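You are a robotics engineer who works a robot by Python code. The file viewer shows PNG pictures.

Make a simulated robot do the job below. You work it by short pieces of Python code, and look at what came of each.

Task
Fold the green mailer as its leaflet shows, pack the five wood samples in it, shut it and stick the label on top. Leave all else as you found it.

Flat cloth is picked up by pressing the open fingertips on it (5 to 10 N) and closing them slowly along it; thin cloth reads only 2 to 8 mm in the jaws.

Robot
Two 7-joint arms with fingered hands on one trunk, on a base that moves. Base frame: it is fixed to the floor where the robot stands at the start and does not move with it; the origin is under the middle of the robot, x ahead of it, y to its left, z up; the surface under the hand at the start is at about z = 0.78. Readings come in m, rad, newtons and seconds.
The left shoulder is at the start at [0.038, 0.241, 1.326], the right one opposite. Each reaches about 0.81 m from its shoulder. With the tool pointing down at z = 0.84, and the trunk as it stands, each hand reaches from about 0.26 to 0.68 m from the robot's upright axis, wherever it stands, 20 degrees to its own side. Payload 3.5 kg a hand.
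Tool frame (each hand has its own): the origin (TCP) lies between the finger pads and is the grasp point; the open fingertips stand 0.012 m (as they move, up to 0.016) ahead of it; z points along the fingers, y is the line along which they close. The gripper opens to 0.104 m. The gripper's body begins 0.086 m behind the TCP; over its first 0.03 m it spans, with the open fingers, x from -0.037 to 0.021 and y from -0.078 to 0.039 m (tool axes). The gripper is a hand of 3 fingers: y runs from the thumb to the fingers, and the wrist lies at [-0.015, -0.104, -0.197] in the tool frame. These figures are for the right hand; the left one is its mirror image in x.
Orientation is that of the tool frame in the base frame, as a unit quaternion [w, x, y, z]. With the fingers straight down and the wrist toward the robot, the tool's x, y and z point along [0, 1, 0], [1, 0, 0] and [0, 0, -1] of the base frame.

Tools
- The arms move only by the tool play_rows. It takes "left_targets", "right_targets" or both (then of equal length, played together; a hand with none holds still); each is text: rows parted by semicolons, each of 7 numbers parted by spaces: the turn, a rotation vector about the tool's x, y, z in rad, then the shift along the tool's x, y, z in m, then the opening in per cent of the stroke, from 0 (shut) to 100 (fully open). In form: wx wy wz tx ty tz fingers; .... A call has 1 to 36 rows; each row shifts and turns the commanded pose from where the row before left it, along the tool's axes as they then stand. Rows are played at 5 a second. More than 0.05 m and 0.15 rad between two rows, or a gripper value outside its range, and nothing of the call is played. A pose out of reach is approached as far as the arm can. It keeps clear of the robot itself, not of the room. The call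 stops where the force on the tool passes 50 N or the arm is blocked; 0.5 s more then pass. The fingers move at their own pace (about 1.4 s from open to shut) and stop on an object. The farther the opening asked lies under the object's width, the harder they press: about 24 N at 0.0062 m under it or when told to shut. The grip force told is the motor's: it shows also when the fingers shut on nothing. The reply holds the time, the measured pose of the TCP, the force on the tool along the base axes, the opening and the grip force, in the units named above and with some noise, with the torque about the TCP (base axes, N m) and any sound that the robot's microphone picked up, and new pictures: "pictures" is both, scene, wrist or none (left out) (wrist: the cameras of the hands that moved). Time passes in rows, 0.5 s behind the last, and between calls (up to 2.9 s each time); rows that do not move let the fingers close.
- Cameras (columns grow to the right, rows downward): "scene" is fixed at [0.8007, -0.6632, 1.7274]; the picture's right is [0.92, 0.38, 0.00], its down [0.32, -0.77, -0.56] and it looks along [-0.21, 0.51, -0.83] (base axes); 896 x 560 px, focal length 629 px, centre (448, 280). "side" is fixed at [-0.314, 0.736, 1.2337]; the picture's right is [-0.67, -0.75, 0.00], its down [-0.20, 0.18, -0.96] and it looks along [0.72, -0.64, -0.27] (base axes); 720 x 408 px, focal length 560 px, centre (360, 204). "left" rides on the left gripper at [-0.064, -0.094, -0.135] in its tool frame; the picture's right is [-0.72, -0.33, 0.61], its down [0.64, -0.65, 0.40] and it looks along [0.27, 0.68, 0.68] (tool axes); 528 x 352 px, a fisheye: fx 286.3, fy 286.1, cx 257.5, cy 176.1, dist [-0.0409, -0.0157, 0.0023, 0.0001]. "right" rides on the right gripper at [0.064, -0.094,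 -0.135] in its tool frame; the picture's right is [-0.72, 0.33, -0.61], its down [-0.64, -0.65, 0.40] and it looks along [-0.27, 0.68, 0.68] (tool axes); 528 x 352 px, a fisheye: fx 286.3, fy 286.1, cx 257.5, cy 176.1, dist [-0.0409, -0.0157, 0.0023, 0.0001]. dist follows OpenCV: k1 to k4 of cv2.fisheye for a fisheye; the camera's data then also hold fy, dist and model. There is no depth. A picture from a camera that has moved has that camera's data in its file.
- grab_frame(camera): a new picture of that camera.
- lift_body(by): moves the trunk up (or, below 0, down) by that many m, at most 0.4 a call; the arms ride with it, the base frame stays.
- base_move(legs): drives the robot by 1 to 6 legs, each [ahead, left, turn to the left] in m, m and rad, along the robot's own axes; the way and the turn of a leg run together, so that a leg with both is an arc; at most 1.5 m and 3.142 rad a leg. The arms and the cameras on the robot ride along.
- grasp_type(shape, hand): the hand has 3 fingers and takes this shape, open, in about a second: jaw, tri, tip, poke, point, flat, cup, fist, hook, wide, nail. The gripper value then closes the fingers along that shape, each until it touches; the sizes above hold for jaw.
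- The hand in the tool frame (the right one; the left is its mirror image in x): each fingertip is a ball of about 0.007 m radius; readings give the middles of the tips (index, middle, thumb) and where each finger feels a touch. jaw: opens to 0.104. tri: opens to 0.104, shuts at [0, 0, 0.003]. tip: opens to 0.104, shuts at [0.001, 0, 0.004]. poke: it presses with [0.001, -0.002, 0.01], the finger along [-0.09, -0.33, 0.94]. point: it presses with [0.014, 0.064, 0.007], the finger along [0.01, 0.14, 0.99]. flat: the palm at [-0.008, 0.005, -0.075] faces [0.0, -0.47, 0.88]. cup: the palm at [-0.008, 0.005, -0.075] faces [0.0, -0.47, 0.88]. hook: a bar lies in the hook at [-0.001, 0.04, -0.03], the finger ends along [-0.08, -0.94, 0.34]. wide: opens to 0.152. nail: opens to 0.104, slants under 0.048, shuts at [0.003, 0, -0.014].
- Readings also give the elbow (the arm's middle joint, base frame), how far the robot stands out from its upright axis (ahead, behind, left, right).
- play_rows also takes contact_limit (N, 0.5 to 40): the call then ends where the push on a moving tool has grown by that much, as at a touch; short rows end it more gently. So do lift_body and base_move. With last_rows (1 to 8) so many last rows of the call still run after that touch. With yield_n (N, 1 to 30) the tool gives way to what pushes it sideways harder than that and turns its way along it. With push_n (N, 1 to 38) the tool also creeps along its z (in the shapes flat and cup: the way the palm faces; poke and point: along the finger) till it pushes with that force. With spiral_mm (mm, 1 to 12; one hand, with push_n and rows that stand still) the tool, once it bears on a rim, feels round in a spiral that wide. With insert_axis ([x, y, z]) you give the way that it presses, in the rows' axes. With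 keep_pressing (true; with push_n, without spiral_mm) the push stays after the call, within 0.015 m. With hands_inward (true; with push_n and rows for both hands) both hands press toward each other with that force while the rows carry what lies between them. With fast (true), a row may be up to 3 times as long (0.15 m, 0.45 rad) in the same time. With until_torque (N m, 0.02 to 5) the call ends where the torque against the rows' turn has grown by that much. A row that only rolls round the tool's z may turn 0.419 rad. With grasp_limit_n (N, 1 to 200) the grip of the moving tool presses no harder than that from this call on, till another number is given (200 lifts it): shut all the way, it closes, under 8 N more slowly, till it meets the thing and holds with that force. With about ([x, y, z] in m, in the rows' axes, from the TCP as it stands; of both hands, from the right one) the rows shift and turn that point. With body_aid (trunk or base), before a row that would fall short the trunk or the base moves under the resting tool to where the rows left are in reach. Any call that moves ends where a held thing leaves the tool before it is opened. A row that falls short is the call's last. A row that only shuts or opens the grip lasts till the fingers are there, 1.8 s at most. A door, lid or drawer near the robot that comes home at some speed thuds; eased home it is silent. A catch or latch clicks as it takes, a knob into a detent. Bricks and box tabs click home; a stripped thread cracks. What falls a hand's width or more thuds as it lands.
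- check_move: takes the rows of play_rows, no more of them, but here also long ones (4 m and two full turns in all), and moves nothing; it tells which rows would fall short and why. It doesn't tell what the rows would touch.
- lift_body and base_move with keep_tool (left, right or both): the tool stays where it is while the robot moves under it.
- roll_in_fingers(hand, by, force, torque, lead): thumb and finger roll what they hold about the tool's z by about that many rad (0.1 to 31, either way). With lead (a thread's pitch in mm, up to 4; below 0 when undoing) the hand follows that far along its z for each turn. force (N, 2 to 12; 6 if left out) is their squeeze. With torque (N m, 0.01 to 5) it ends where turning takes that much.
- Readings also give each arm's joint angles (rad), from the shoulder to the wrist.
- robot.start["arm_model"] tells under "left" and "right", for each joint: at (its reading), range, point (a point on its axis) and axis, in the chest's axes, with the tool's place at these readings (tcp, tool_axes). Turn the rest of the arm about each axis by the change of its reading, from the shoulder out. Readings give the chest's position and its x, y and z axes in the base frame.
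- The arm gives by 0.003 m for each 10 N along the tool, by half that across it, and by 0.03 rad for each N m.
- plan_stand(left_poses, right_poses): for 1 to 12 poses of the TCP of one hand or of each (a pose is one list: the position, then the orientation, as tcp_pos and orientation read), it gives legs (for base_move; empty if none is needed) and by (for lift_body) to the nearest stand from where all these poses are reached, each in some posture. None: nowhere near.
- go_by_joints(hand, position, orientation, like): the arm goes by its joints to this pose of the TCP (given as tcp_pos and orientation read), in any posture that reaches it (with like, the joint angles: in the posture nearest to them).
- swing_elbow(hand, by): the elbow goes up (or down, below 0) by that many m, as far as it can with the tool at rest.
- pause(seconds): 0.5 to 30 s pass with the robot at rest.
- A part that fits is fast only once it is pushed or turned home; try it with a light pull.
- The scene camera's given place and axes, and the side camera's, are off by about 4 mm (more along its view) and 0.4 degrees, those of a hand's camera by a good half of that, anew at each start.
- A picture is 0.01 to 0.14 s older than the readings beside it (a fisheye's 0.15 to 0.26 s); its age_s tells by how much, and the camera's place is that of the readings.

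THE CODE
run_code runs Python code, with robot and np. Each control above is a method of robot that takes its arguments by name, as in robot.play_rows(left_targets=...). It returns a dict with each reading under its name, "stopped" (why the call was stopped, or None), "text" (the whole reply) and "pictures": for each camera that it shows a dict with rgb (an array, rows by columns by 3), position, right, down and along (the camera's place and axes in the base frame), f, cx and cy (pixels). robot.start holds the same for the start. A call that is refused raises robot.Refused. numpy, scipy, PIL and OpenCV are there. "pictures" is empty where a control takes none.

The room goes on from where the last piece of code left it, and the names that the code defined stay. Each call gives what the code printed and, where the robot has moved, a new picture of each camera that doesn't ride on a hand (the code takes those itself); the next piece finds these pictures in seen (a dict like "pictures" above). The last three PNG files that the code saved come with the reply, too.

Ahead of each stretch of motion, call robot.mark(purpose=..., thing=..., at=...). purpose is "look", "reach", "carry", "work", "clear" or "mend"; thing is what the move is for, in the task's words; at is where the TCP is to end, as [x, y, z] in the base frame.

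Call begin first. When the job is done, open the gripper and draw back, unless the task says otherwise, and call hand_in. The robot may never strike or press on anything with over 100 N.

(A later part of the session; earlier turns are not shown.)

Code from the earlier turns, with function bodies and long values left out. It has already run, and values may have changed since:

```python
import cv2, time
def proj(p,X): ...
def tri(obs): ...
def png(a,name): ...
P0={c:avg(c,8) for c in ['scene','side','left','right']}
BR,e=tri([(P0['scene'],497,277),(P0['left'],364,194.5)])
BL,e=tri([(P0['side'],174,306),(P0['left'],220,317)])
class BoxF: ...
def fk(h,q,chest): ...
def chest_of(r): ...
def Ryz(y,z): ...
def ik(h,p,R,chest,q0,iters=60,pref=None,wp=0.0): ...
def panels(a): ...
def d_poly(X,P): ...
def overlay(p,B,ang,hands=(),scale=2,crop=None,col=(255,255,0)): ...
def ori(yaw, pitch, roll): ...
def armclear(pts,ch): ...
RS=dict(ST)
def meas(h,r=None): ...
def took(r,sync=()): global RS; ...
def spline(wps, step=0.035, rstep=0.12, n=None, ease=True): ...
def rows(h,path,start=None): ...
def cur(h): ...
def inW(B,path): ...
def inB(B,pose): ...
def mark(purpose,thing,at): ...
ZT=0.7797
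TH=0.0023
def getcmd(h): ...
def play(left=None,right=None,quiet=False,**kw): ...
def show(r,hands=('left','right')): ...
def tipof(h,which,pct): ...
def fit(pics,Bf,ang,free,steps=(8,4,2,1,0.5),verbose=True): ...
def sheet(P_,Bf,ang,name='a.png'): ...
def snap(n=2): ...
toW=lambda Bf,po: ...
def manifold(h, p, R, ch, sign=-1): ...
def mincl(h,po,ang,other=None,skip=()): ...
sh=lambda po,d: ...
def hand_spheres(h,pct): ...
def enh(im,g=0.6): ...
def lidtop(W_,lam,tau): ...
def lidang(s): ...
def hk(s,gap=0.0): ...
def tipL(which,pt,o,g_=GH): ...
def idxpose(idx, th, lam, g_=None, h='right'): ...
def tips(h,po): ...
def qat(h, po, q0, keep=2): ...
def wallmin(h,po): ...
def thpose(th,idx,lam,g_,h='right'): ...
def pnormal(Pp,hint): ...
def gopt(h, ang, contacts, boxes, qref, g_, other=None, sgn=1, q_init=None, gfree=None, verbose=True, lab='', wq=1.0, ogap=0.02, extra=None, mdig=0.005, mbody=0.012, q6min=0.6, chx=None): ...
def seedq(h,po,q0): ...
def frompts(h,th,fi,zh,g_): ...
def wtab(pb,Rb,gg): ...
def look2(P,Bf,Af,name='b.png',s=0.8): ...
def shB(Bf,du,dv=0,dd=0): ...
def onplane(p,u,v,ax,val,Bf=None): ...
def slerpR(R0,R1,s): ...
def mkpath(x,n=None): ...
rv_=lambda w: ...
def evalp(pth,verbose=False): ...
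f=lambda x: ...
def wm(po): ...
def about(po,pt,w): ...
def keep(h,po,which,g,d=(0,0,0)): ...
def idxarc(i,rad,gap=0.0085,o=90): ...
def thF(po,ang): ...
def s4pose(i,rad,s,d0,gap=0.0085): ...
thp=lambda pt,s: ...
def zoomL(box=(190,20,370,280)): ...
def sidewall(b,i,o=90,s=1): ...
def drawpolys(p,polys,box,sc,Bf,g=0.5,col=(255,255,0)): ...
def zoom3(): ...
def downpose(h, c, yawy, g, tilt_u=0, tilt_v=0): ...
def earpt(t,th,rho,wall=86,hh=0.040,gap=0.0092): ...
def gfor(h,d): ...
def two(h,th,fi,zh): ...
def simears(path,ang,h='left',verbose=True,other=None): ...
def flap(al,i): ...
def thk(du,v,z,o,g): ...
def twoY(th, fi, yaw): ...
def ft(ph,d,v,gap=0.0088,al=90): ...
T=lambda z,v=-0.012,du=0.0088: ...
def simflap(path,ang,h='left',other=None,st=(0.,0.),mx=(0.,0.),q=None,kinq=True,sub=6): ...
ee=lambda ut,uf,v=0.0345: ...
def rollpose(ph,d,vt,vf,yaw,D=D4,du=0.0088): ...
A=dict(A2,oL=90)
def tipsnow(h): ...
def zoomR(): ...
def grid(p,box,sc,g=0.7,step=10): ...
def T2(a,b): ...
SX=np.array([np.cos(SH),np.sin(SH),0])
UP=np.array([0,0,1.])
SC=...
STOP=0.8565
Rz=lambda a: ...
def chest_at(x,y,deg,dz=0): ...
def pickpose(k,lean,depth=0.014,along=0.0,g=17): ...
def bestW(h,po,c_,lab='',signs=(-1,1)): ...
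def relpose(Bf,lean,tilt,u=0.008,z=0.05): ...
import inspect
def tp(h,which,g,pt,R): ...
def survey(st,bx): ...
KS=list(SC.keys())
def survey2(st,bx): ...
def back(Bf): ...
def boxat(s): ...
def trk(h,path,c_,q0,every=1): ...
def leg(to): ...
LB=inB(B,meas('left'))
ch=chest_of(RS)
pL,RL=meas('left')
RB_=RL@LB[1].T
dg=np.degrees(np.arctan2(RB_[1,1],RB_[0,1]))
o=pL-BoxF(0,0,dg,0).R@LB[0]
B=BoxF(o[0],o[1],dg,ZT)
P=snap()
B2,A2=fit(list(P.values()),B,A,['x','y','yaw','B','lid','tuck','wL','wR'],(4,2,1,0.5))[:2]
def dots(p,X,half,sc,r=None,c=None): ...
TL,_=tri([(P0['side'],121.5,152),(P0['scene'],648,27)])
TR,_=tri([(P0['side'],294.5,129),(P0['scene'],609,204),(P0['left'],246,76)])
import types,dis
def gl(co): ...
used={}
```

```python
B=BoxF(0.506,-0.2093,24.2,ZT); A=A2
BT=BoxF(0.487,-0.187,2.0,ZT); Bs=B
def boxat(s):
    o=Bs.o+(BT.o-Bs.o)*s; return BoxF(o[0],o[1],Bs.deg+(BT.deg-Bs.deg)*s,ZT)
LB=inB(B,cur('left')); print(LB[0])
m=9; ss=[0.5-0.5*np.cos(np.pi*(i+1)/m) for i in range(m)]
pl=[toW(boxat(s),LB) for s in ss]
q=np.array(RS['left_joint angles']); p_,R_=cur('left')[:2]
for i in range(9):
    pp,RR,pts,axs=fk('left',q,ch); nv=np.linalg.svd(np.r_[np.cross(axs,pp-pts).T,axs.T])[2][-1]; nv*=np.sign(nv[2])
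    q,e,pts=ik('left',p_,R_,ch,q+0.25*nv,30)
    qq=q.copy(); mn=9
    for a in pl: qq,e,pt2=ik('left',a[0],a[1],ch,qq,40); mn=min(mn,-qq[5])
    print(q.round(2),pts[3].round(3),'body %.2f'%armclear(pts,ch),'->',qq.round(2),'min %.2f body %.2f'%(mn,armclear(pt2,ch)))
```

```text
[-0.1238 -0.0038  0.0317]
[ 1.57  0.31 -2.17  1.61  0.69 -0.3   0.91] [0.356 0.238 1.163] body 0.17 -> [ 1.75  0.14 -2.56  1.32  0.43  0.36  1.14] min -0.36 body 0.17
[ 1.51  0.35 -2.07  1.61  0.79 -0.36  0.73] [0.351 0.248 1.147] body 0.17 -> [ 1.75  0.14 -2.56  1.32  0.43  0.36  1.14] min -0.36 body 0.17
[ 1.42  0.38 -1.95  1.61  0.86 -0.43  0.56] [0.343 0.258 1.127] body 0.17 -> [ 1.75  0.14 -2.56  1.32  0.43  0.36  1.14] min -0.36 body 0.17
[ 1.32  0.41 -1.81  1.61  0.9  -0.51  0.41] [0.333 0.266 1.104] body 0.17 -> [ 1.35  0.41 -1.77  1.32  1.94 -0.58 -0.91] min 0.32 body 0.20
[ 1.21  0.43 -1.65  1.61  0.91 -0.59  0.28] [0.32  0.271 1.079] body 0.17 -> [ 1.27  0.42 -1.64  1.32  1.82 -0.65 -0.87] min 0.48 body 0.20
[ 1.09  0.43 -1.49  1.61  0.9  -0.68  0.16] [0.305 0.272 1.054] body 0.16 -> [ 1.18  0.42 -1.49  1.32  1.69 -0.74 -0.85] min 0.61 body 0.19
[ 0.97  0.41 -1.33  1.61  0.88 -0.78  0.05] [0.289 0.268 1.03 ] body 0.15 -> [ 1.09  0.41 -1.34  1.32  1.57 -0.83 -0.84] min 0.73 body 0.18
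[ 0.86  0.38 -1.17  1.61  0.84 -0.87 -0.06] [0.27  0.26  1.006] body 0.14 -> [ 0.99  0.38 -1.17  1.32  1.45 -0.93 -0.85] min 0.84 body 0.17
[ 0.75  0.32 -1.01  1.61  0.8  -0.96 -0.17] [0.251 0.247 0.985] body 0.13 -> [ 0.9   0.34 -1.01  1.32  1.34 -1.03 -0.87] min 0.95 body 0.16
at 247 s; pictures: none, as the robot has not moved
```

```python
mark('carry','green mailer',pl[-1][0])
r=took(robot.swing_elbow(hand='left',by=-0.11)); getcmd('left'); getcmd('right'); ch=chest_of(RS); show(r)
```

```text
t 248.2 stopped: None
  left p [ 0.4527 -0.0982  0.8118] dcmd mm [ 0.9 -0.3  0.4] drot [0.003 0.002 0.004] F [0.0, 0.7, 0.1] T [-0.01, 0.0, 0.02] w 0.0117 24.2
     q [1.159, 0.428, -1.587, 1.599, 0.913, -0.632, 0.222] elbow [0.3151, 0.2716, 1.0672] wall 1.11
  right p [ 0.5157 -0.264   0.8837] dcmd mm [ 1.2 -0.4 -1.4] drot [0.    0.001 0.   ] F [-0.5, -0.2, -0.4] T [-0.01, 0.02, 0.0] w 0.0466 0.1
     q [1.283, 0.75, -1.368, 1.382, -1.349, 0.967, 2.238] elbow [0.2515, -0.4943, 1.1238] wall 0.36
  * left_touch : [[-0.0036, 0.0072, 0.0035], [0.0107, 0.0073, 0.0018], [0.0002, -0.0024, 0.0012]]
     rel [array([-0.1, -3.8,  1.1]), array([-0.4, -5.2,  0.4]), array([0.3, 4.6, 1.1])]
at 248 s; pictures: scene, side
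```

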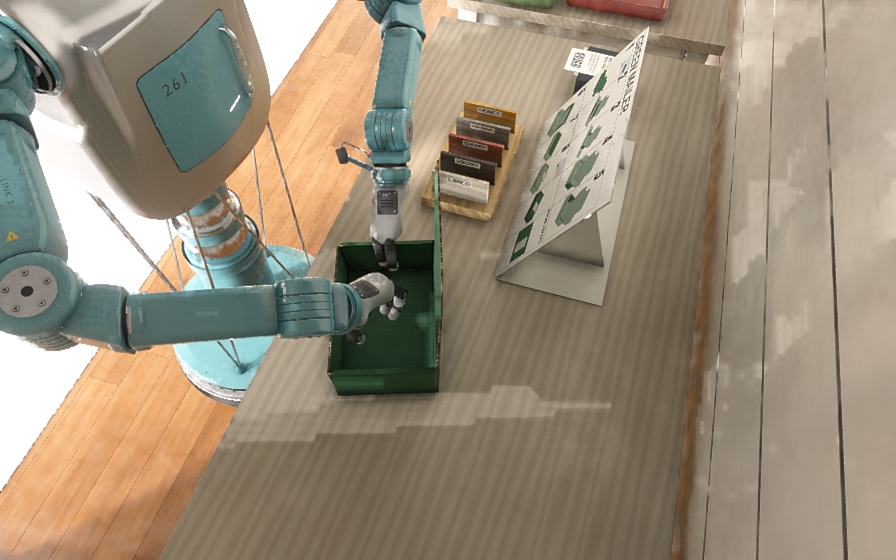

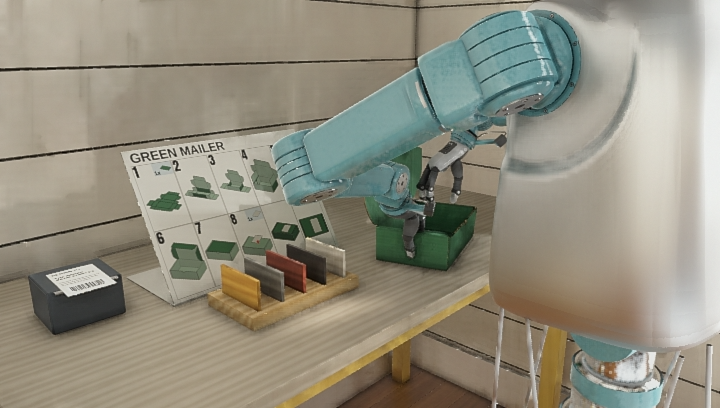

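```python
LB=inB(B,cur('left')); LB=(LB[0]-[0,0,0.0003],LB[1],0)
PARK=(np.array([0.225,-0.06,0.17]),ori(-50,75,0),30)
Rb=inB(B,cur('right'))
Rmid=toW(B,(np.array([0.10,-0.06,0.135]),slerpR(Rb[1],B.R.T@BT.R@PARK[1],0.4),30))
pr=spline([cur('right'),Rmid,toW(BT,PARK)],n=11)
m=10; ss=[0]+[0.5-0.5*np.cos(np.pi*(i+1)/m) for i in range(m)]
pl=[toW(boxat(s),LB) for s in ss]
for s,a,b in zip(ss,pl,pr):
    Bf=boxat(s); print('%.2f'%s,inB(Bf,b)[0].round(3),mincl('right',inB(Bf,b),A,inB(Bf,a)))
trk('right',pr,ch,RS['right_joint angles'],5)
ck=robot.check_move(left_targets=rows('left',pl),right_targets=rows('right',pr))['text']; print(ck)
if ck.startswith('every row'):
    r=play(pl,pr); B=BT
    P=snap(); B,A=fit(list(P.values()),B,A,['x','y','yaw','B','lid','tuck','wL','wR'],(2,1,0.5)); sheet(P,B,A)
```

```text
0.00 [ 0.061 -0.021  0.111] th3-iR 34 th3-bR 34 th3-eFR 37
0.02 [ 0.071 -0.029  0.117] th3-iR 31 th3-bR 31 th3-eFR 34
0.10 [ 0.085 -0.036  0.123] th3-iR 31 th3-bR 31 th3-oR 33
0.21 [ 0.102 -0.042  0.131] th3-bR 37 th3-oR 37 th3-iR 38
0.35 [ 0.123 -0.048  0.138] th3-bR 49 th3-oR 49 mid3-iR 50
0.50 [ 0.144 -0.051  0.146] mid3-bR 58 mid3-oR 58 idx3-iR 58
0.65 [ 0.166 -0.053  0.153] idx3-bR 68 idx3-oR 68 idx3-iR 69
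0.79 [ 0.185 -0.053  0.158] idx3-bR 80 idx3-oR 80 idx3-iR 83
0.90 [ 0.202 -0.053  0.163] mid1-wR 87 idx3-bR 92 idx3-oR 92
0.98 [ 0.215 -0.055  0.167] mid1-wR 90 idx3-bR 103 idx3-oR 103
1.00 [ 0.225 -0.06   0.17 ] mid1-wR 97 idx3-bR 112 idx3-oR 112
   0 [ 1.28  0.8  -1.35  1.42 -1.34  0.96  2.24] e 0.0000 m 0.76 body 0.26 [ 0.24 -0.5   1.13]
   5 [ 1.19  1.12 -1.26  1.62 -1.19  0.84  2.23] e 0.0000 m 0.77 body 0.29 [ 0.16 -0.56  1.15]
   10 [ 1.05  1.42 -1.19  1.76 -0.92  0.7   2.07] e 0.0001 m 0.75 body 0.31 [ 0.09 -0.59  1.18]
every row is in reach
left fingertips at the last pose, as now bent (base frame): [[0.475, -0.075, 0.809], [0.49, -0.075, 0.811], [0.479, -0.057, 0.811]]
right fingertips at the last pose, as now bent (base frame): [[0.448, -0.386, 0.954], [0.462, -0.397, 0.954], [0.416, -0.436, 0.939]]
t 250.8 stopped: None
  left p [ 0.4803 -0.0638  0.8098] dcmd mm [ 1.4 -0.4 -1.3] drot [-0.007  0.001  0.004] F [-0.4, -0.7, 3.1] T [0.0, 0.02, 0.06] w 0.0112 24.3
     q [1.227, 0.421, -1.576, 1.309, 1.773, -0.689, -0.878] elbow [0.3265, 0.2671, 1.0886] wall 1.11
  right p [ 0.4342 -0.4125  0.9494] dcmd mm [-0.7  1.5 -0.3] drot [-0.004 -0.004 -0.003] F [0.2, -0.3, 0.3] T [0.0, -0.02, -0.01] w 0.0466 0.0
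     q [1.035, 1.419, -1.175, 1.77, -0.939, 0.695, 2.084] elbow [0.089, -0.5942, 1.1795] wall 0.27
  * left_touch : [[-0.0043, 0.0081, 0.0027], [0.0102, 0.0048, 0.0005], [-0.0015, -0.0033, 0.0003]]
     rel [array([-0.1, -4. , -2. ]), array([-0.9, -5.4, -1.6]), array([ 0.2,  4.3, -0.3])]
fit [ 0.5084 -0.183 ] 11.8 shift mm -3.25 21.5 {'B': 88.5, 'wR': 7.5, 'F': 84, 'eFR': 92, 'eBR': 91, 'oR': 90, 'iR': 180, 'lid': -2.8, 'tuck': 7.0, 'wL': 10.0, 'eBL': 90, 'eFL': 90, 'oL': 90, 'iL': 180} cost 3121
at 251 s; pictures: scene, side, a.png
```

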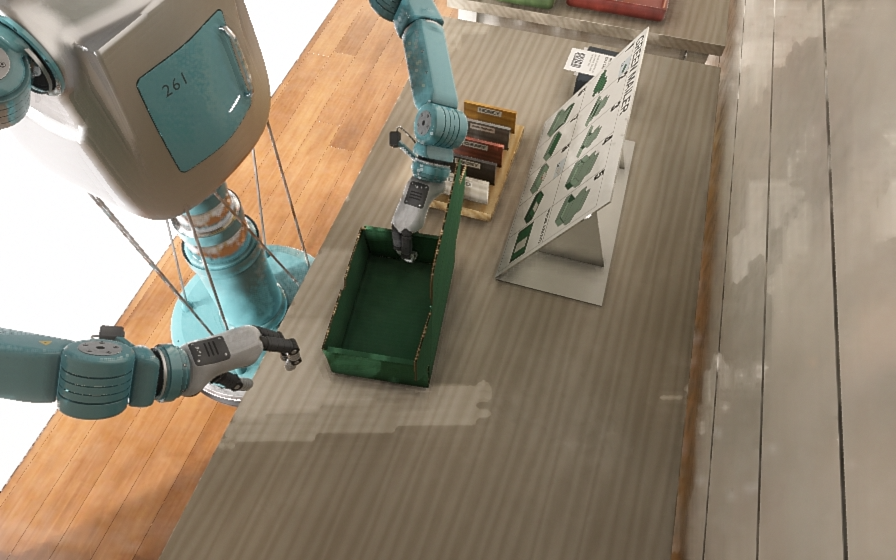

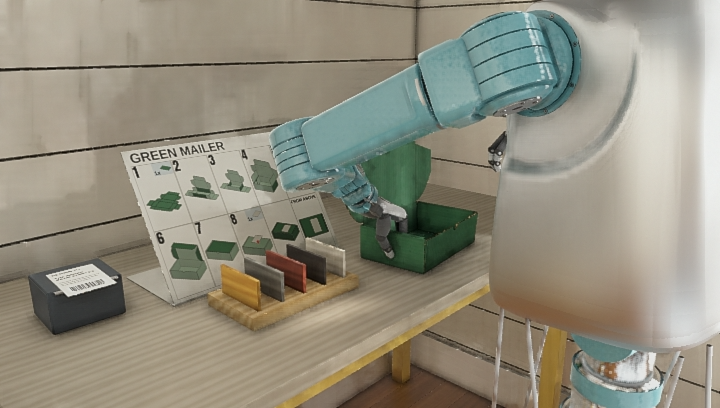

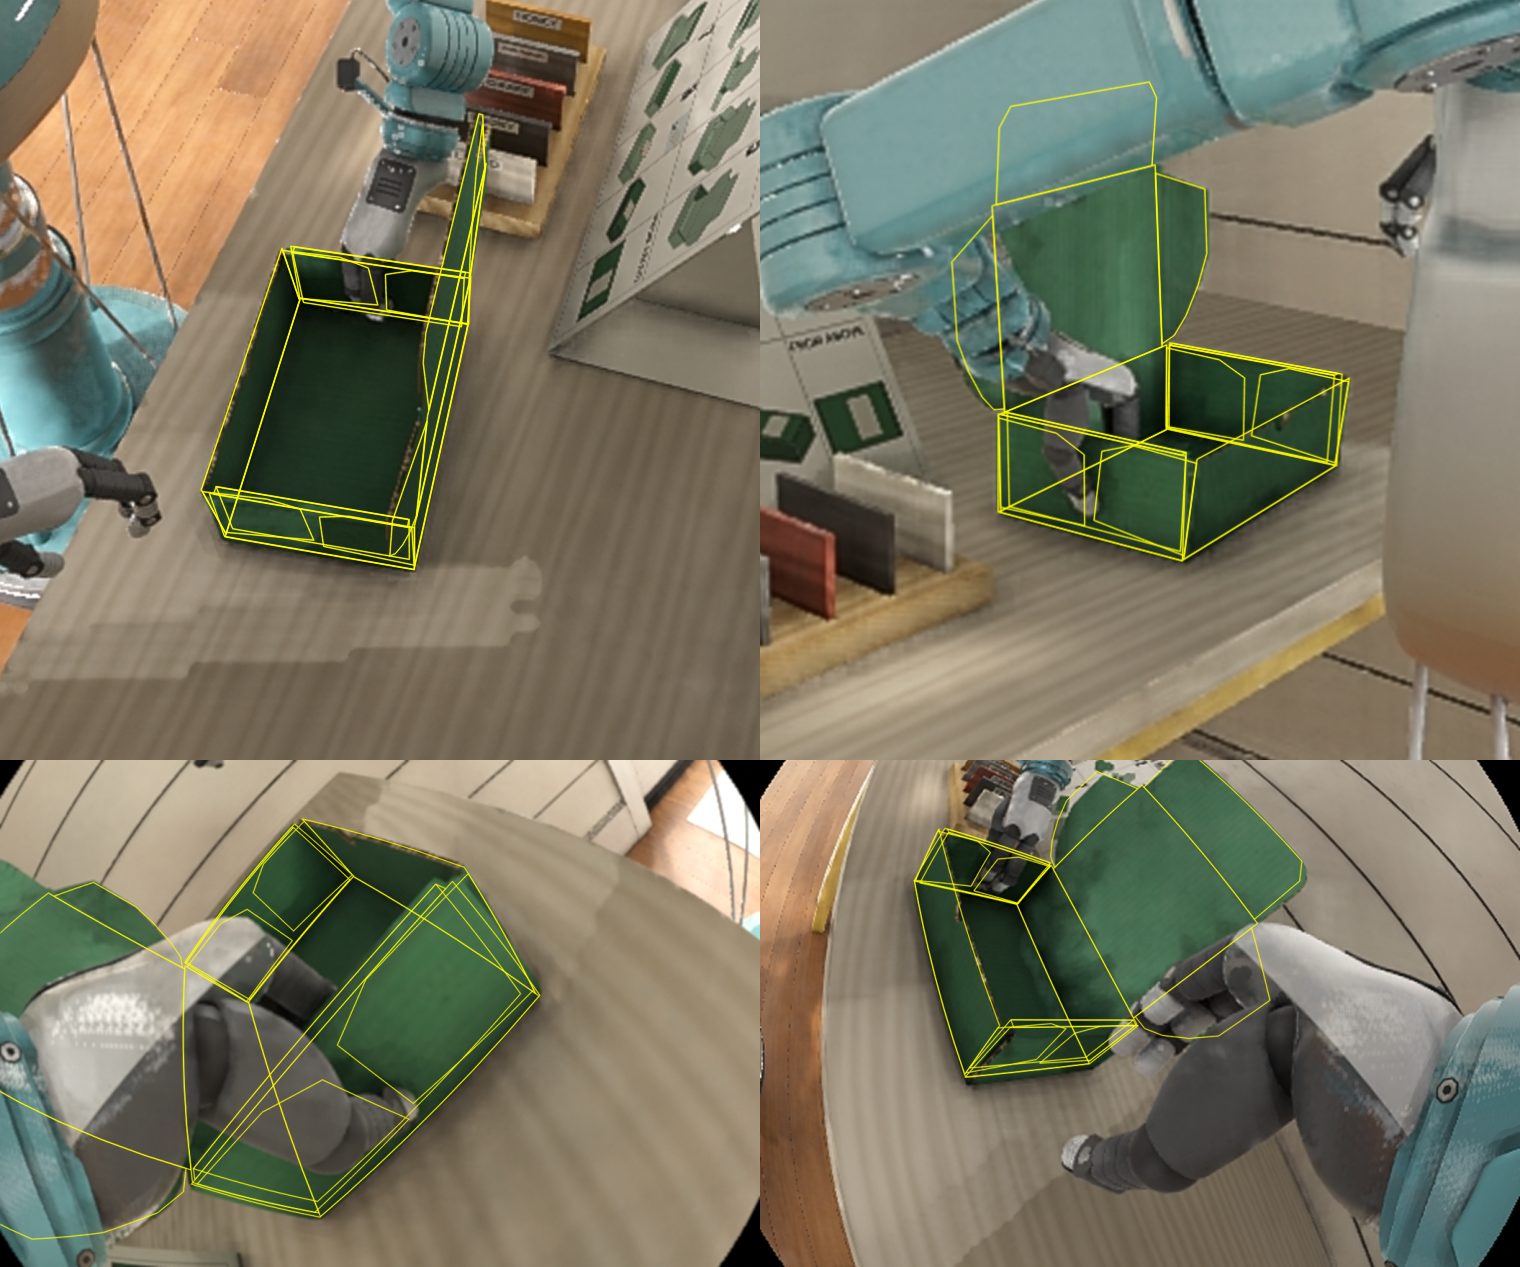

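```python
ch=chest_of(RS)
print(mincl('left',inB(B,cur('left')),A,skip=('oL','iL','bL','eFL','eBL')))
st=(-0.0121,-0.0578,-3.15)
survey2(st,(0.5084,-0.183,11.8))
survey2(st,(0.485,-0.185,3))
```

```text
flange-wL 16 idx3-floor 16 idx3-table 19
stand (-0.0121, -0.0578, -3.15) box (0.5084, -0.183, 11.8)
  R tuck0 -1 [ 0.6  0.5 -0.8  1.8 -1.2 -0.6  1.7] m0.75 b0.14
  R tuck125 -1 [ 1.3  0.8 -1.9  2.1 -0.7 -1.2  2. ] m0.44 b0.12
  R wing0 -1 [ 0.8  0.7 -0.5  1.1  1.9 -0.8 -1.2] m0.98 b0.23
  R wing95 -1 [ 0.6  0.9 -0.6  1.7  1.8 -0.5 -0.8] m0.84 b0.26
  R lid50 -1 [ 0.2  0.9 -0.3  1.7  1.8 -0.5 -1.1] m0.80 b0.24
  R tuckin -1 [ 1.1  0.6 -1.1  1.9  0.7 -1.5  0.9] m0.56 b0.16
  L wing0 -1 [ 1.3  0.8 -1.8  2.1 -0.3 -1.   1.7] m0.45 b0.14
  L wing95 -1 [ 1.3  0.6 -1.7  2.2 -0.2 -1.4  1.6] m0.36 b0.08
  L lid50 -1 [ 1.   0.5 -1.7  2.1 -0.5 -1.4  1.6] m0.40 b0.04
  L rel 5 -1 [ 0.8  0.2 -1.1  1.2  1.6 -0.5 -1.1] m0.57 b0.12
  L rel 15 -1 [ 0.7  0.1 -0.8  1.3  1.1 -0.5 -1. ] m0.51 b0.08
  L pick white 5 -1 [ 0.9  0.7 -0.8  1.5  1.4 -1.2 -1. ] m0.83 b0.22
  L pick white 15 -1 [ 0.8  0.7 -0.9  1.6  1.3 -1.  -1. ] m0.88 b0.22
  L pick yellow 5 -1 [ 0.8  0.9 -0.6  1.2  1.7 -1.3 -1.5] m0.67 b0.27
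  L pick yellow 15 -1 [ 0.6  1.  -0.6  1.4  1.7 -1.1 -1.5] m0.89 b0.28
  L label -1 [ 0.6  0.5  0.6  0.6  2.1 -0.8 -2.1] m0.57 b0.20 | +1 [ 0.6  0.8 -0.6  0.6  0.5  0.7  0.6] m0.57 b0.25
stand (-0.0121, -0.0578, -3.15) box (0.485, -0.185, 3)
  R tuck0 -1 [ 0.4  0.4 -0.6  1.9 -1.2 -0.6  1.5] m0.64 b0.10
  R tuck125 -1 [ 1.   0.8 -1.7  2.2 -0.7 -1.4  1.8] m0.36 b0.07
  R wing0 -1 [ 0.5  0.9 -0.4  1.5  1.7 -0.5 -0.9] m0.98 b0.26
  R wing95 -1 [ 0.2  0.8 -0.2  2.   1.2 -0.5 -0.4] m0.55 b0.23
  R lid50 -1 [-0.1  0.7 -0.   2.   1.3 -0.6 -0.7] m0.53 b0.19
  R tuckin -1 [ 1.8  0.6 -2.   2.   0.9 -1.2  1.6] m0.47 b0.15
  L wing0 -1 [ 0.4  0.5 -0.6  2.   0.2 -0.7  0.4] m0.52 b0.13
  L wing95 -1 [ 1.2  0.7 -1.7  2.2 -0.2 -1.1  1.6] m0.35 b0.09
  L lid50 -1 [ 1.   0.6 -1.7  2.2 -0.5 -1.2  1.6] m0.36 b0.05
  L rel 5 -1 [ 0.9  0.2 -1.1  1.1  1.8 -0.6 -1.3] m0.57 b0.12
  L rel 15 -1 [ 0.7  0.2 -0.9  1.3  1.4 -0.6 -1.2] m0.56 b0.10
  L pick white 5 -1 [ 0.9  0.7 -0.8  1.5  1.4 -1.2 -1. ] m0.83 b0.22
  L pick white 15 -1 [ 0.8  0.7 -0.9  1.6  1.3 -1.  -1. ] m0.88 b0.22
  L pick yellow 5 -1 [ 0.8  0.9 -0.6  1.2  1.7 -1.3 -1.5] m0.67 b0.27
  L pick yellow 15 -1 [ 0.6  1.  -0.6  1.4  1.7 -1.1 -1.5] m0.89 b0.28
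  L label -1 [ 0.6  0.5  0.6  0.6  2.1 -0.8 -2.1] m0.57 b0.20 | +1 [ 0.6  0.8 -0.6  0.6  0.5  0.7  0.6] m0.57 b0.25
at 251 s; pictures: none, as the robot has not moved
```

```python
A['wL']=5; A['tuck']=2; A['lid']=0; A['B']=88
SH_=0.070; SL_=0.110; STH=0.008; LEAN=12
def plate(c,ex,ez,L=SL_,H=SH_):  # c: middle of the top edge; ez: from top to bottom
    return np.array([c-ex*L/2,c+ex*L/2,c+ex*L/2+ez*H,c-ex*L/2+ez*H])
def inrack(k): return plate(np.array([*SC[k],STOP]),SX,-UP)
def hspW(h,po):
    N,C,r=hand_spheres(h,po[2]); return N,po[0]+C@po[1].T,r
def worldcl(h,po,ks):
    N,X,r=hspW(h,po); out=[]
    for k in ks:
        d=d_poly(X,inrack(k))-r-STH/2; i=d.argmin(); out.append((d[i],N[i]+'-'+k))
    d=d_poly(X,np.array([TL,TR,BR,BL]))-r; i=d.argmin(); out.append((d[i],N[i]+'-leaflet'))
    out.sort(); return ' '.join('%s %.0f'%(n,d*1e3) for d,n in out[:2])
def platecl(Q,ks,skip=()):
    X=np.concatenate([np.linspace(Q[i],Q[(i+1)%4],12) for i in range(4)]); out=[]
    for k in ks: out.append((d_poly(X,inrack(k)).min()-STH,k))
    Xb=np.array([B.B(x) for x in X])
    for k,Pp in panels(A).items():
        if k not in skip: out.append((d_poly(Xb,Pp).min()-STH/2-TH/2,k))
    out.sort(); return ' '.join('%s %.0f'%(n,d*1e3) for d,n in out[:2])
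# leave the wall and go to above the first sample
c0=cur('left'); cb=inB(B,c0)
pk=pickpose('white',LEAN); pre=sh(pk,[0,0,0.036])
up1=(c0[0]+[0,0,0.03],c0[1],17); up2=(c0[0]+B.R@[-0.008,-0.004,0.07],slerpR(c0[1],pk[1],0.2),17)
mid=((up2[0]+pre[0])/2+[-0.008,0.01,0.022],slerpR(c0[1],pk[1],0.7),17)
pa=[(c0[0],c0[1],17)]+spline([(c0[0],c0[1],17),up1,up2,mid,sh(pre,[0,-0.002,0.012]),pre],step=0.032)
print(len(pa))
for po in pa: print(po[0].round(3),mincl('left',inB(B,po),A),'|',worldcl('left',po,KS))
trk('left',pa,ch,RS['left_joint angles'],4)
```

```text
10
[ 0.479 -0.063  0.811] idx3-iL 4 idx3-eFL 8 idx1-bL 10 | flange-white 74 wrist-black 102
[ 0.479 -0.063  0.83 ] idx3-iL 4 idx3-eFL 8 idx3-oL 10 | flange-white 89 wrist-black 120
[ 0.478 -0.063  0.854] idx3-iL 3 idx3-bL 4 idx3-eFL 7 | th1-white 98 flange-black 140
[ 0.473 -0.057  0.881] idx3-iL 11 idx3-bL 11 idx3-oL 14 | th2-white 103 th1-black 150
[ 0.475 -0.035  0.893] idx3-bL 23 idx3-oL 23 mid3-iL 25 | th2-white 90 th2-black 135
[0.481 0.004 0.902] palm-wL 50 mid3-bL 51 mid3-oL 51 | th3-white 63 th2-black 104
[0.489 0.038 0.903] mid2-wL 40 mid2-bL 75 mid2-oL 75 | th3-white 39 th3-black 78
[0.504 0.069 0.9  ] mid1-wL 30 mid1-lid 86 mid2-bL 94 | th3-white 28 th3-black 52
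[0.513 0.087 0.895] mid1-wL 32 mid1-lid 96 idx3-table 102 | th3-white 28 th3-black 36
[0.514 0.091 0.881] mid1-wL 36 idx3-table 88 mid1-lid 100 | idx3-white 17 th3-black 24
   0 [ 1.23  0.42 -1.58  1.32  1.76 -0.69 -0.86] e 0.0002 m 0.82 body 0.19 [0.33 0.27 1.09]
   4 [ 1.43  0.59 -1.63  1.64  1.62 -0.71 -0.56] e 0.0000 m 0.87 body 0.21 [0.33 0.32 1.14]
   8 [ 1.43  0.85 -1.61  1.66  1.69 -0.74 -0.83] e 0.0000 m 0.85 body 0.25 [0.29 0.38 1.16]
   9 [ 1.4   0.85 -1.61  1.64  1.68 -0.71 -0.86] e 0.0000 m 0.87 body 0.25 [0.29 0.38 1.15]
at 251 s; pictures: none, as the robot has not moved
```

```python
def relR(tilt,lean=None):
    lean=LEAN if lean is None else lean
    return rv_(np.radians([0,-tilt,0]))@Ryz(np.array([1.,0,0]),np.array([0,np.sin(np.radians(lean)),-np.cos(np.radians(lean))]))
def held(k,pk):  # the sample's corners in the tool frame
    return (inrack(k)-pk[0])@pk[1]
def setdown(Qt,ub,zb,tilt=30,v=0.0):
    R_=relR(tilt); Q=Qt@R_.T; bot=(Q[2]+Q[3])/2; low=bot+R_@[0,-STH/2,0]
    return (np.array([ub,v,zb])-low,R_,0)
def carry(k,c0,Qt,ub,zb,tilt=30,v=0.0):
    e=setdown(Qt,ub,zb,tilt,v); cb=inB(B,c0); zc=0.079+0.013+(SH_-0.014)+0.003
    w=[c0,sh(c0,[0,0,0.028]),(c0[0]+[-0.012,-0.004,0.07],c0[1],0),
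       toW(B,(np.array([-0.195,v-0.004,zc+0.004]),slerpR(cb[1],relR(0),0.8),0)),
       toW(B,(np.array([-0.075,v,zc-0.002]),relR(tilt*0.55),0)),
       toW(B,(e[0]+[-0.012,0,0.04 if zb<0.03 else 0.028],relR(tilt*0.92),0)),toW(B,e)]
    return spline(w,step=0.036)
def letgo(cb,ub,zb):
    piv=np.array([ub,cb[0][1],zb]); t0=cb[0]+cb[1]@tipof('left','th',5); piv[1]=t0[1]; out=[]
    for g_,tl,a,th_ in [(12,30,0.058,52),(21,29,0.060,42),(30,28,0.062,32),(38,26,0.066,22),(42,24,0.078,17)]:
        t=np.radians(th_); c=piv+a*np.array([-np.cos(t),0,np.sin(t)])+0.007*np.array([-np.sin(t),0,-np.cos(t)])
        out.append(tp('left','th',g_,c,relR(tl)))
    return out
def goback(c0,k,close=True):
    cb=inB(B,c0); pk=pickpose(k,LEAN); pre=sh(pk,[0,0,0.036]); pb=inB(B,pre)
    w=[c0,toW(B,(cb[0]+[-0.012,0,0.03 if cb[0][2]<0.06 else 0.018],relR(20),38)),toW(B,(np.array([-0.06,cb[0][1]-0.002,0.122]),relR(12),28)),
       toW(B,(np.array([-0.19,0.002,0.128]),slerpR(relR(5),pb[1],0.6),19)),sh(pre,[-0.002,-0.004,0.008]),sh(pk,[0,0,0.02]),pk]
    return spline(w,step=0.036)
q=trk('left',pa,ch,RS['left_joint angles'],99)
for i,k in enumerate(KS):
    pk=pickpose(k,LEAN); Qt=held(k,pk); ub,zb=0.044-0.004*i,TH+0.0015+STH*i
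    p1=carry(k,(pk[0],pk[1],0),Qt,ub,zb); lg=inW(B,letgo(inB(B,p1[-1]),ub,zb)); p2=goback(lg[-1],KS[min(i+1,4)])
    print(k,len(p1),len(lg),len(p2))
    if i in (0,3):
        for po in p1: print('   c',inB(B,po)[0].round(3),mincl('left',inB(B,(po[0],po[1],5)),A),'|',platecl(po[0]+Qt@po[1].T,KS[i+1:]))
        for po in lg+p2: print('   r',inB(B,po)[0].round(3),'%.0f'%po[2],mincl('left',inB(B,po),A),'|',worldcl('left',po,KS[i+1:]))
    q=trk('left',p1,ch,q,99); q=trk('left',lg,ch,q,99); q=trk('left',p2,ch,q,99)
```

```text
3-leaflet 163
   r [-0.014 -0.001  0.077] 37 th1-iL 40 th1-bL 40 th1-oL 46 | wrist-black 156 th3-leaflet 165
   r [-0.029 -0.002  0.099] 34 th2-iL 39 th2-bL 39 th2-oL 45 | th3-leaflet 170 wrist-black 173
   r [-0.049 -0.003  0.118] 30 th3-iL 39 th3-bL 39 th3-oL 45 | th3-leaflet 177 wrist-black 188
   r [-0.074 -0.003  0.123] 27 th3-iL 30 th3-bL 30 th3-oL 33 | th3-leaflet 179 wrist-black 190
   r [-0.107 -0.004  0.126] 25 th3-bL 33 th3-oL 33 th3-iL 35 | th2-black 175 mid3-leaflet 179
   r [-0.145 -0.003  0.127] 22 idx3-bL 36 idx3-oL 36 idx3-iL 36 | th2-black 143 mid3-leaflet 178
   r [-0.183  0.001  0.128] 20 idx3-bL 50 idx3-oL 50 idx3-iL 54 | th2-black 113 th2-red 157
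   r [-0.219  0.011  0.127] 19 mid3-wL 52 mid2-bL 76 mid2-oL 76 | th3-black 82 th2-red 124
   r [-0.256  0.03   0.125] 18 mid1-wL 48 mid1-lid 101 mid2-bL 103 | th3-black 49 th3-red 91
   r [-0.286  0.047  0.12 ] 18 mid1-wL 58 idx3-table 107 mid1-lid 121 | th3-black 29 th3-red 61
   r [-0.305  0.06   0.115] 17 mid1-wL 71 idx3-table 101 mid1-lid 137 | th3-black 24 th3-red 41
   r [-0.314  0.066  0.108] 17 mid1-wL 79 idx3-table 94 mid1-lid 144 | th3-black 23 th3-red 30
   r [-0.317  0.068  0.086] 17 idx3-table 71 mid1-wL 84 mid1-bL 143 | idx3-black 9 th3-red 16
   r [-0.317  0.068  0.066] 17 idx3-table 52 mid1-wL 89 mid1-bL 138 | th2-red 5 idx3-black 9
   0 [ 1.37  0.84 -1.62  1.62  1.68 -0.68 -0.88] e 0.0000 m 0.90 body 0.25 [0.29 0.38 1.14]
   14 [ 1.19  0.2  -1.71  1.23  1.01 -0.01 -0.04] e 0.0002 m 0.61 body 0.16 [0.33 0.21 1.07]
   0 [ 1.19  0.21 -1.71  1.23  1.01 -0.01 -0.04] e 0.0000 m 0.61 body 0.16 [0.33 0.21 1.07]
   4 [ 1.21  0.21 -1.74  1.24  1.01 -0.1  -0.04] e 0.0001 m 0.61 body 0.16 [0.33 0.21 1.07]
   0 [ 1.23  0.25 -1.68  1.33  0.99 -0.22 -0.02] e 0.0002 m 0.65 body 0.16 [0.33 0.22 1.08]
   14 [ 1.39  0.92 -1.72  1.57  1.87 -0.63 -1.12] e 0.0001 m 0.85 body 0.26 [0.27 0.4  1.15]
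black 16 5 16
   0 [ 1.44  0.94 -1.72  1.61  1.86 -0.66 -1.08] e 0.0000 m 0.85 body 0.26 [0.27 0.4  1.16]
   15 [ 1.19  0.23 -1.69  1.27  0.88 -0.04  0.09] e 0.0001 m 0.63 body 0.16 [0.33 0.21 1.07]
   0 [ 1.19  0.23 -1.69  1.27  0.88 -0.04  0.08] e 0.0000 m 0.64 body 0.16 [0.33 0.21 1.07]
   4 [ 1.23  0.23 -1.75  1.28  0.9  -0.11  0.1 ] e 0.0001 m 0.63 body 0.16 [0.33 0.21 1.08]
   0 [ 1.28  0.26 -1.73  1.37  0.91 -0.21  0.11] e 0.0000 m 0.67 body 0.17 [0.34 0.22 1.09]
   15 [ 1.46  1.01 -1.82  1.54  2.07 -0.63 -1.34] e 0.0001 m 0.75 body 0.28 [0.25 0.42 1.16]
red 17 5 17
   0 [ 1.51  1.03 -1.82  1.58  2.05 -0.66 -1.3 ] e 0.0000 m 0.75 body 0.28 [0.25 0.42 1.17]
   16 [ 1.21  0.25 -1.69  1.31  0.77 -0.06  0.21] e 0.0001 m 0.65 body 0.16 [0.33 0.22 1.07]
   0 [ 1.21  0.26 -1.69  1.31  0.76 -0.06  0.21] e 0.0000 m 0.66 body 0.16 [0.33 0.22 1.07]
   4 [ 1.26  0.25 -1.76  1.32  0.8  -0.12  0.22] e 0.0000 m 0.65 body 0.17 [0.33 0.22 1.08]
   0 [ 1.33  0.28 -1.78  1.4   0.83 -0.21  0.24] e 0.0001 m 0.68 body 0.17 [0.34 0.23 1.1 ]
   16 [ 1.52  1.08 -1.92  1.48  2.26 -0.67 -1.57] e 0.0001 m 0.60 body 0.29 [0.24 0.43 1.18]
grey 19 5 18
   c [-0.415  0.082  0.086] idx3-table 71 mid1-wL 185 mid1-oL 244 | yellow 43 wL 235
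   c [-0.415  0.08   0.108] idx3-table 94 mid1-wL 184 mid1-oL 249 | yellow 43 wL 231
   c [-0.415  0.072  0.132] idx3-table 118 mid1-wL 184 mid1-lid 250 | yellow 45 wL 228
   c [-0.41   0.065  0.139] idx3-table 124 mid1-wL 180 mid1-lid 246 | yellow 50 wL 223
   c [-0.396  0.058  0.143] idx3-table 129 mid1-wL 167 mid1-lid 233 | yellow 64 wL 209
   c [-0.372  0.047  0.147] idx3-table 133 mid1-wL 145 mid1-lid 210 | yellow 89 wL 185
   c [-0.338  0.035  0.15 ] mid1-wL 115 idx3-table 136 mid1-lid 179 | yellow 124 wL 150
   c [-0.297  0.022  0.153] mid1-wL 84 idx3-table 138 mid1-lid 144 | wL 109 yellow 166
   c [-0.252  0.01   0.154] mid1-wL 65 mid1-lid 112 mid1-tuck 122 | wL 67 bL 123
   c [-0.21  -0.001  0.155] mid3-wL 62 mid1-lid 90 idx3-bL 95 | wL 33 bL 82
   c [-0.174 -0.007  0.155] mid3-wL 67 idx3-bL 72 idx3-oL 72 | wL 24 bL 45
   c [-0.139 -0.005  0.154] idx3-bL 62 idx3-oL 62 idx3-iL 62 | bL 13 oL 13
   c [-0.105 -0.002  0.152] th3-bL 58 th3-iL 58 th3-oL 58 | iL 23 bL 23
   c [-0.075 -0.     0.149] th3-iL 62 th3-bL 62 mid3-lid 64 | lid 21 B 25
   c [-0.046 -0.     0.143] flange-wL 63 mid3-lid 64 flange-tuck 66 | lid 21 B 23
   c [-0.021 -0.     0.132] flange-wL 60 flange-lid 62 flange-tuck 63 | lid 21 B 21
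   c [-0.006 -0.001  0.12 ] flange-wL 60 flange-lid 61 flange-tuck 64 | B 21 lid 22
   c [ 0.002 -0.001  0.103] wrist-wL 53 flange-lid 60 th1-iL 67 | B 21 lid 22
   c [ 0.006 -0.001  0.081] cam-oL 47 cam-F 47 cam-bL 48 | B 20 lid 22
   r [ 0.004 -0.001  0.081] 12 cam-oL 47 cam-F 48 cam-bL 48 | th3-leaflet 182 wrist-yellow 260
   r [ 0.003 -0.001  0.077] 21 cam-oL 47 cam-F 48 cam-bL 48 | th3-leaflet 177 wrist-yellow 261
   r [ 0.002 -0.001  0.072] 30 th3-floor 44 cam-oL 44 th1-bL 44 | th3-leaflet 172 wrist-yellow 261
   r [ 0.    -0.001  0.065] 38 th3-floor 35 th3-table 37 th1-bL 41 | th3-leaflet 167 wrist-yellow 263
   r [-0.009 -0.001  0.063] 42 th1-iL 32 th1-bL 32 th3-floor 33 | th3-leaflet 161 wrist-yellow 260
   r [-0.021 -0.001  0.08 ] 38 th2-iL 35 th2-bL 35 th1-oL 41 | th3-leaflet 163 wrist-yellow 271
   r [-0.035 -0.002  0.1  ] 34 th2-iL 34 th2-bL 34 th2-oL 40 | th3-leaflet 169 wrist-yellow 281
   r [-0.052 -0.003  0.119] 30 th3-iL 38 th3-bL 38 th3-oL 43 | th3-leaflet 177 wrist-yellow 291
   r [-0.074 -0.003  0.123] 27 th3-iL 30 th3-bL 30 th3-oL 33 | th3-leaflet 179 wrist-yellow 287
   r [-0.102 -0.004  0.126] 25 th3-bL 31 th3-oL 31 th3-iL 33 | mid3-leaflet 180 wrist-yellow 276
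   r [-0.137 -0.004  0.127] 23 idx3-iL 37 idx3-bL 37 idx3-oL 38 | mid3-leaflet 178 wrist-yellow 262
   r [-0.174 -0.001  0.128] 20 idx3-bL 45 idx3-oL 45 idx3-iL 49 | mid3-leaflet 179 wrist-yellow 248
   r [-0.212  0.007  0.128] 19 mid3-wL 56 mid2-bL 72 mid2-oL 72 | mid3-leaflet 176 th2-yellow 224
   r [-0.256  0.018  0.127] 19 mid1-wL 58 mid2-bL 105 mid2-oL 105 | mid3-leaflet 170 th2-yellow 181
   r [-0.302  0.031  0.126] 18 mid1-wL 81 idx3-table 113 mid1-lid 142 | th2-yellow 138 mid3-leaflet 163
   r [-0.347  0.044  0.125] 18 idx3-table 111 mid1-wL 116 mid1-lid 181 | th2-yellow 98 mid3-leaflet 155
   r [-0.386  0.057  0.123] 18 idx3-table 109 mid1-wL 151 mid1-lid 217 | th3-yellow 62 mid3-leaflet 147
   r [-0.417  0.067  0.12 ] 18 idx3-table 106 mid1-wL 181 mid1-lid 247 | th3-yellow 36 mid3-leaflet 139
   r [-0.44   0.075  0.117] 17 idx3-table 103 mid1-wL 204 mid1-lid 270 | th3-yellow 24 mid3-leaflet 132
   r [-0.455  0.081  0.113] 17 idx3-table 99 mid1-wL 218 mid1-oL 283 | th3-yellow 23 mid3-leaflet 127
   r [-0.463  0.085  0.109] 17 idx3-table 95 mid1-wL 226 mid1-oL 290 | th3-yellow 23 mid3-leaflet 123
   r [-0.466  0.088  0.087] 17 idx3-table 73 mid1-wL 230 mid1-oL 289 | idx3-yellow 9 mid3-leaflet 109
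   r [-0.466  0.088  0.066] 17 idx3-table 52 mid1-wL 233 mid1-oL 286 | idx3-yellow 9 mid3-leaflet 99
   0 [ 1.58  1.1  -1.93  1.52  2.24 -0.7  -1.52] e 0.0000 m 0.62 body 0.29 [0.23 0.43 1.19]
   18 [ 1.22  0.27 -1.69  1.35  0.68 -0.07  0.31] e 0.0001 m 0.68 body 0.17 [0.33 0.23 1.08]
   0 [ 1.22  0.28 -1.69  1.35  0.68 -0.07  0.31] e 0.0000 m 0.68 body 0.17 [0.33 0.23 1.08]
   4 [ 1.28  0.27 -1.78  1.36  0.72 -0.13  0.33] e 0.0000 m 0.67 body 0.17 [0.34 0.23 1.09]
   0 [ 1.38  0.3  -1.83  1.45  0.78 -0.21  0.35] e 0.0002 m 0.70 body 0.18 [0.35 0.23 1.12]
   17 [ 1.56  1.13 -1.99  1.39  2.42 -0.75 -1.77] e 0.0001 m 0.44 body 0.30 [0.23 0.44 1.18]
yellow 20 5 18
   0 [ 1.62  1.16 -2.    1.43  2.38 -0.78 -1.71] e 0.0000 m 0.48 body 0.30 [0.22 0.44 1.19]
   19 [ 1.24  0.3  -1.69  1.39  0.63 -0.09  0.37] e 0.0001 m 0.70 body 0.17 [0.33 0.23 1.08]
   0 [ 1.24  0.3  -1.69  1.39  0.63 -0.09  0.37] e 0.0000 m 0.70 body 0.17 [0.33 0.23 1.08]
   4 [ 1.31  0.29 -1.79  1.4   0.68 -0.14  0.39] e 0.0000 m 0.69 body 0.17 [0.34 0.23 1.1 ]
   0 [ 1.42  0.31 -1.85  1.48  0.75 -0.21  0.41] e 0.0000 m 0.71 body 0.18 [0.35 0.24 1.13]
   17 [ 1.57  1.13 -2.    1.39  2.43 -0.75 -1.77] e 0.0001 m 0.44 body 0.30 [0.23 0.44 1.18]
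at 251 s; pictures: none, as the robot has not moved
```

```python
TILT=26
def letgo(cb,ub,zb):
    piv=np.array([ub,cb[0][1],zb]); t0=cb[0]+cb[1]@tipof('left','th',5); piv[1]=t0[1]; out=[]
    for g_,tl,a,th_ in [(12,TILT,0.058,56),(21,TILT,0.060,45),(30,TILT,0.062,34),(38,TILT-1,0.066,23),(42,TILT-3,0.078,17)]:
        t=np.radians(th_); c=piv+a*np.array([-np.cos(t),0,np.sin(t)])+0.007*np.array([-np.sin(t),0,-np.cos(t)])
        out.append(tp('left','th',g_,c,relR(tl)))
    return out
pre=sh(pickpose('white',LEAN),[0,0,0.036])
for q3 in (-0.8,-1.0):
    M_=manifold('left',pre[0],pre[1],ch,-1); q=min(M_,key=lambda t:abs(t[0][2]-q3))[0]; print('start',q.round(2))
    for i,k in enumerate(KS):
        pk=pickpose(k,LEAN); Qt=held(k,pk); ub,zb=0.044-0.004*i,TH+0.0015+STH*i
        p1=carry(k,(pk[0],pk[1],0),Qt,ub,zb,TILT); lg=inW(B,letgo(inB(B,p1[-1]),ub,zb)); p2=goback(lg[-1],KS[min(i+1,4)])
        if i==0 and q3==-0.8:
            for po in p1[-6:]: print('   c',inB(B,po)[0].round(3),mincl('left',inB(B,(po[0],po[1],5)),A),'|',platecl(po[0]+Qt@po[1].T,KS[i+1:]))
            for po in lg+p2[:3]: print('   r',inB(B,po)[0].round(3),'%.0f'%po[2],mincl('left',inB(B,po),A))
        for pth in (p1,lg+p2):
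            for a in pth: q,e,pts=ik('left',a[0],a[1],ch,q,40)
            print('  ',k,q.round(2),'body %.2f'%armclear(pts,ch),pts[3].round(2))
```

```text
start [ 0.88  0.71 -0.83  1.64  1.33 -1.13 -0.89]
   c [-0.059  0.     0.146] mid3-lid 64 flange-wL 66 flange-tuck 68 | lid 21 B 24
   c [-0.028 -0.     0.132] flange-wL 61 flange-lid 62 flange-tuck 62 | B 21 lid 21
   c [-0.004 -0.     0.115] flange-lid 61 flange-wL 61 flange-tuck 63 | B 21 lid 21
   c [ 0.01  -0.001  0.098] wrist-wL 56 flange-lid 60 flange-tuck 65 | B 20 lid 22
   c [ 0.018 -0.001  0.08 ] wrist-wL 53 cam-oL 54 cam-F 55 | B 20 floor 20
   c [ 0.022 -0.001  0.059] cam-F 31 cam-oL 32 cam-bL 33 | floor -1 B 19
   r [ 0.02  -0.001  0.059] 12 cam-F 31 cam-oL 32 cam-bL 33
   r [ 0.017 -0.001  0.055] 21 cam-F 28 cam-oL 29 cam-bL 30
   r [ 0.015 -0.001  0.049] 30 th3-floor 22 cam-F 23 cam-oL 24
   r [ 0.013 -0.001  0.041] 38 th3-floor 12 th3-table 14 cam-F 19
   r [ 0.003 -0.001  0.038] 42 th3-floor 9 th3-table 11 cam-F 23
   r [-0.004 -0.001  0.057] 40 th3-floor 30 th3-table 32 th1-iL 38
   r [-0.013 -0.001  0.076] 37 th1-iL 40 th1-bL 40 th1-oL 46
   r [-0.028 -0.002  0.098] 34 th2-iL 39 th2-bL 39 th2-oL 45
   white [ 0.81  0.09 -1.01  1.23  1.09 -0.52 -0.75] body 0.10 [0.27 0.18 0.99]
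   white [ 0.81  0.8  -0.84  1.57  1.44 -1.05 -1.07] body 0.24 [0.23 0.38 1.05]
   black [ 0.83  0.12 -1.03  1.27  1.08 -0.52 -0.69] body 0.11 [0.27 0.19 0.99]
   black [ 0.8   0.91 -0.83  1.54  1.57 -1.04 -1.21] body 0.26 [0.22 0.4  1.07]
   red [ 0.85  0.15 -1.06  1.31  1.07 -0.52 -0.63] body 0.12 [0.28 0.19 1.  ]
   red [ 0.79  1.   -0.84  1.48  1.71 -1.04 -1.36] body 0.28 [0.2  0.42 1.08]
   grey [ 0.87  0.18 -1.09  1.35  1.06 -0.52 -0.57] body 0.13 [0.28 0.2  1.  ]
   grey [ 0.79  1.07 -0.85  1.39  1.84 -1.07 -1.52] body 0.29 [0.19 0.43 1.1 ]
   yellow [ 0.9   0.2  -1.11  1.38  1.05 -0.52 -0.52] body 0.13 [0.28 0.21 1.01]
   yellow [ 0.82  1.08 -0.9   1.39  1.86 -1.05 -1.53] body 0.29 [0.19 0.44 1.1 ]
start [ 0.96  0.76 -0.97  1.64  1.39 -1.05 -0.87]
   white [ 0.88  0.13 -1.13  1.23  1.13 -0.45 -0.67] body 0.11 [0.28 0.19 1.  ]
   white [ 0.9   0.85 -0.99  1.57  1.51 -0.97 -1.06] body 0.25 [0.24 0.39 1.07]
   black [ 0.9   0.16 -1.16  1.27  1.11 -0.45 -0.6 ] body 0.12 [0.28 0.19 1.01]
   black [ 0.9   0.96 -1.    1.54  1.65 -0.96 -1.21] body 0.27 [0.22 0.41 1.09]
   red [ 0.93  0.18 -1.19  1.31  1.1  -0.45 -0.54] body 0.13 [0.29 0.2  1.01]
   red [ 0.9   1.04 -1.01  1.48  1.79 -0.97 -1.37] body 0.28 [0.21 0.43 1.1 ]
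   grey [ 0.95  0.21 -1.22  1.35  1.08 -0.44 -0.48] body 0.14 [0.29 0.21 1.02]
   grey [ 0.9   1.11 -1.03  1.39  1.93 -1.   -1.55] body 0.29 [0.2  0.44 1.11]
   yellow [ 0.97  0.24 -1.24  1.38  1.06 -0.44 -0.43] body 0.14 [0.3  0.22 1.02]
   yellow [ 0.93  1.12 -1.07  1.39  1.95 -0.99 -1.55] body 0.29 [0.2  0.44 1.12]
at 251 s; pictures: none, as the robot has not moved
```

```python
LEAN=9
c0=cur('left'); pk=pickpose('white',LEAN); pre=sh(pk,[0,0,0.05])
d=B.R@[0.002,0,0]
up2=(c0[0]+B.R@[-0.004,-0.004,0.085],slerpR(c0[1],pk[1],0.25),17)
pa=[(c0[0]+d*0.5,c0[1],22)]+spline([(c0[0]+d*0.5,c0[1],22),(c0[0]+d+[0,0,0.03],c0[1],22),(c0[0]+d*0.5+[0,0,0.06],slerpR(c0[1],pk[1],0.1),21),up2],step=0.03)
pa=[(c0[0],c0[1],22)]+pa[1:]
for po in pa: print(po[0].round(3),mincl('left',inB(B,po),A))
q0=trk('left',pa,ch,RS['left_joint angles'],99)
M_=manifold('left',pre[0],pre[1],ch,-1); q1=min(M_,key=lambda t:abs(t[0][2]+0.85))[0]; print(q1)
for s in np.linspace(0,1,7):
    p_,R_,pts,_=fk('left',q0+(q1-q0)*s,ch); po=(p_,R_,17); print(p_.round(3),mincl('left',inB(B,po),A),'|',worldcl('left',po,KS))
mark('clear','green mailer',up2[0])
r=play(pa)
```

```text
[ 0.479 -0.063  0.811] idx3-iL 7 idx1-bL 11 idx3-eFL 11
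[ 0.479 -0.065  0.828] idx3-iL 9 idx3-eFL 13 th3-oL 14
[ 0.479 -0.065  0.854] idx3-iL 9 idx3-bL 10 idx3-eFL 13
[ 0.478 -0.064  0.879] idx3-iL 16 idx3-bL 16 th3-oL 20
[ 0.474 -0.06   0.896] idx3-iL 27 idx3-bL 27 idx3-oL 29
   0 [ 1.23  0.42 -1.58  1.32  1.76 -0.69 -0.86] e 0.0002 m 0.82 body 0.19 [0.33 0.27 1.09]
   4 [ 1.42  0.52 -1.62  1.58  1.66 -0.73 -0.57] e 0.0000 m 0.92 body 0.20 [0.34 0.3  1.14]
[ 0.9095  0.6907 -0.8084  1.6151  1.3689 -1.2118 -0.8792]
[ 0.474 -0.06   0.896] idx3-iL 27 idx3-bL 27 idx3-oL 29 | th2-white 113 th2-black 159
[ 0.479 -0.05   0.901] idx3-iL 30 idx3-bL 30 idx3-oL 31 | th2-white 106 th2-black 151
[ 0.487 -0.034  0.903] idx3-bL 33 idx3-oL 33 mid3-iL 35 | th2-white 94 th2-black 137
[ 0.495 -0.011  0.904] palm-wL 37 mid3-bL 42 mid3-oL 42 | th3-white 78 th2-black 118
[0.503 0.018 0.903] mid3-wL 28 mid1-lid 53 mid3-bL 59 | th3-white 54 th2-black 95
[0.51  0.052 0.9  ] mid2-wL 20 mid1-lid 69 mid2-bL 80 | th3-white 30 th3-black 66
[0.514 0.091 0.895] mid1-wL 34 mid1-lid 99 idx3-table 102 | idx3-white 28 th3-black 33
t 254.0 stopped: None
  left p [ 0.4748 -0.0604  0.8956] dcmd mm [ 0.7 -0.1 -0.5] drot [-0.001  0.003 -0.003] F [-1.1, -0.4, -1.1] T [-0.02, -0.02, -0.01] w 0.0256 0.1
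     q [1.421, 0.517, -1.607, 1.574, 1.665, -0.742, -0.578] elbow [0.3371, 0.2927, 1.137] wall 1.13
  right p [ 0.4345 -0.4123  0.9491] dcmd mm [-0.4  1.7 -0.6] drot [-0.007 -0.    -0.003] F [-1.0, 0.0, 0.3] T [0.01, 0.01, 0.03] w 0.0466 0.1
     q [1.038, 1.419, -1.173, 1.77, -0.941, 0.698, 2.087] elbow [0.089, -0.5942, 1.1795] wall 0.27
at 254 s; pictures: scene, side
```

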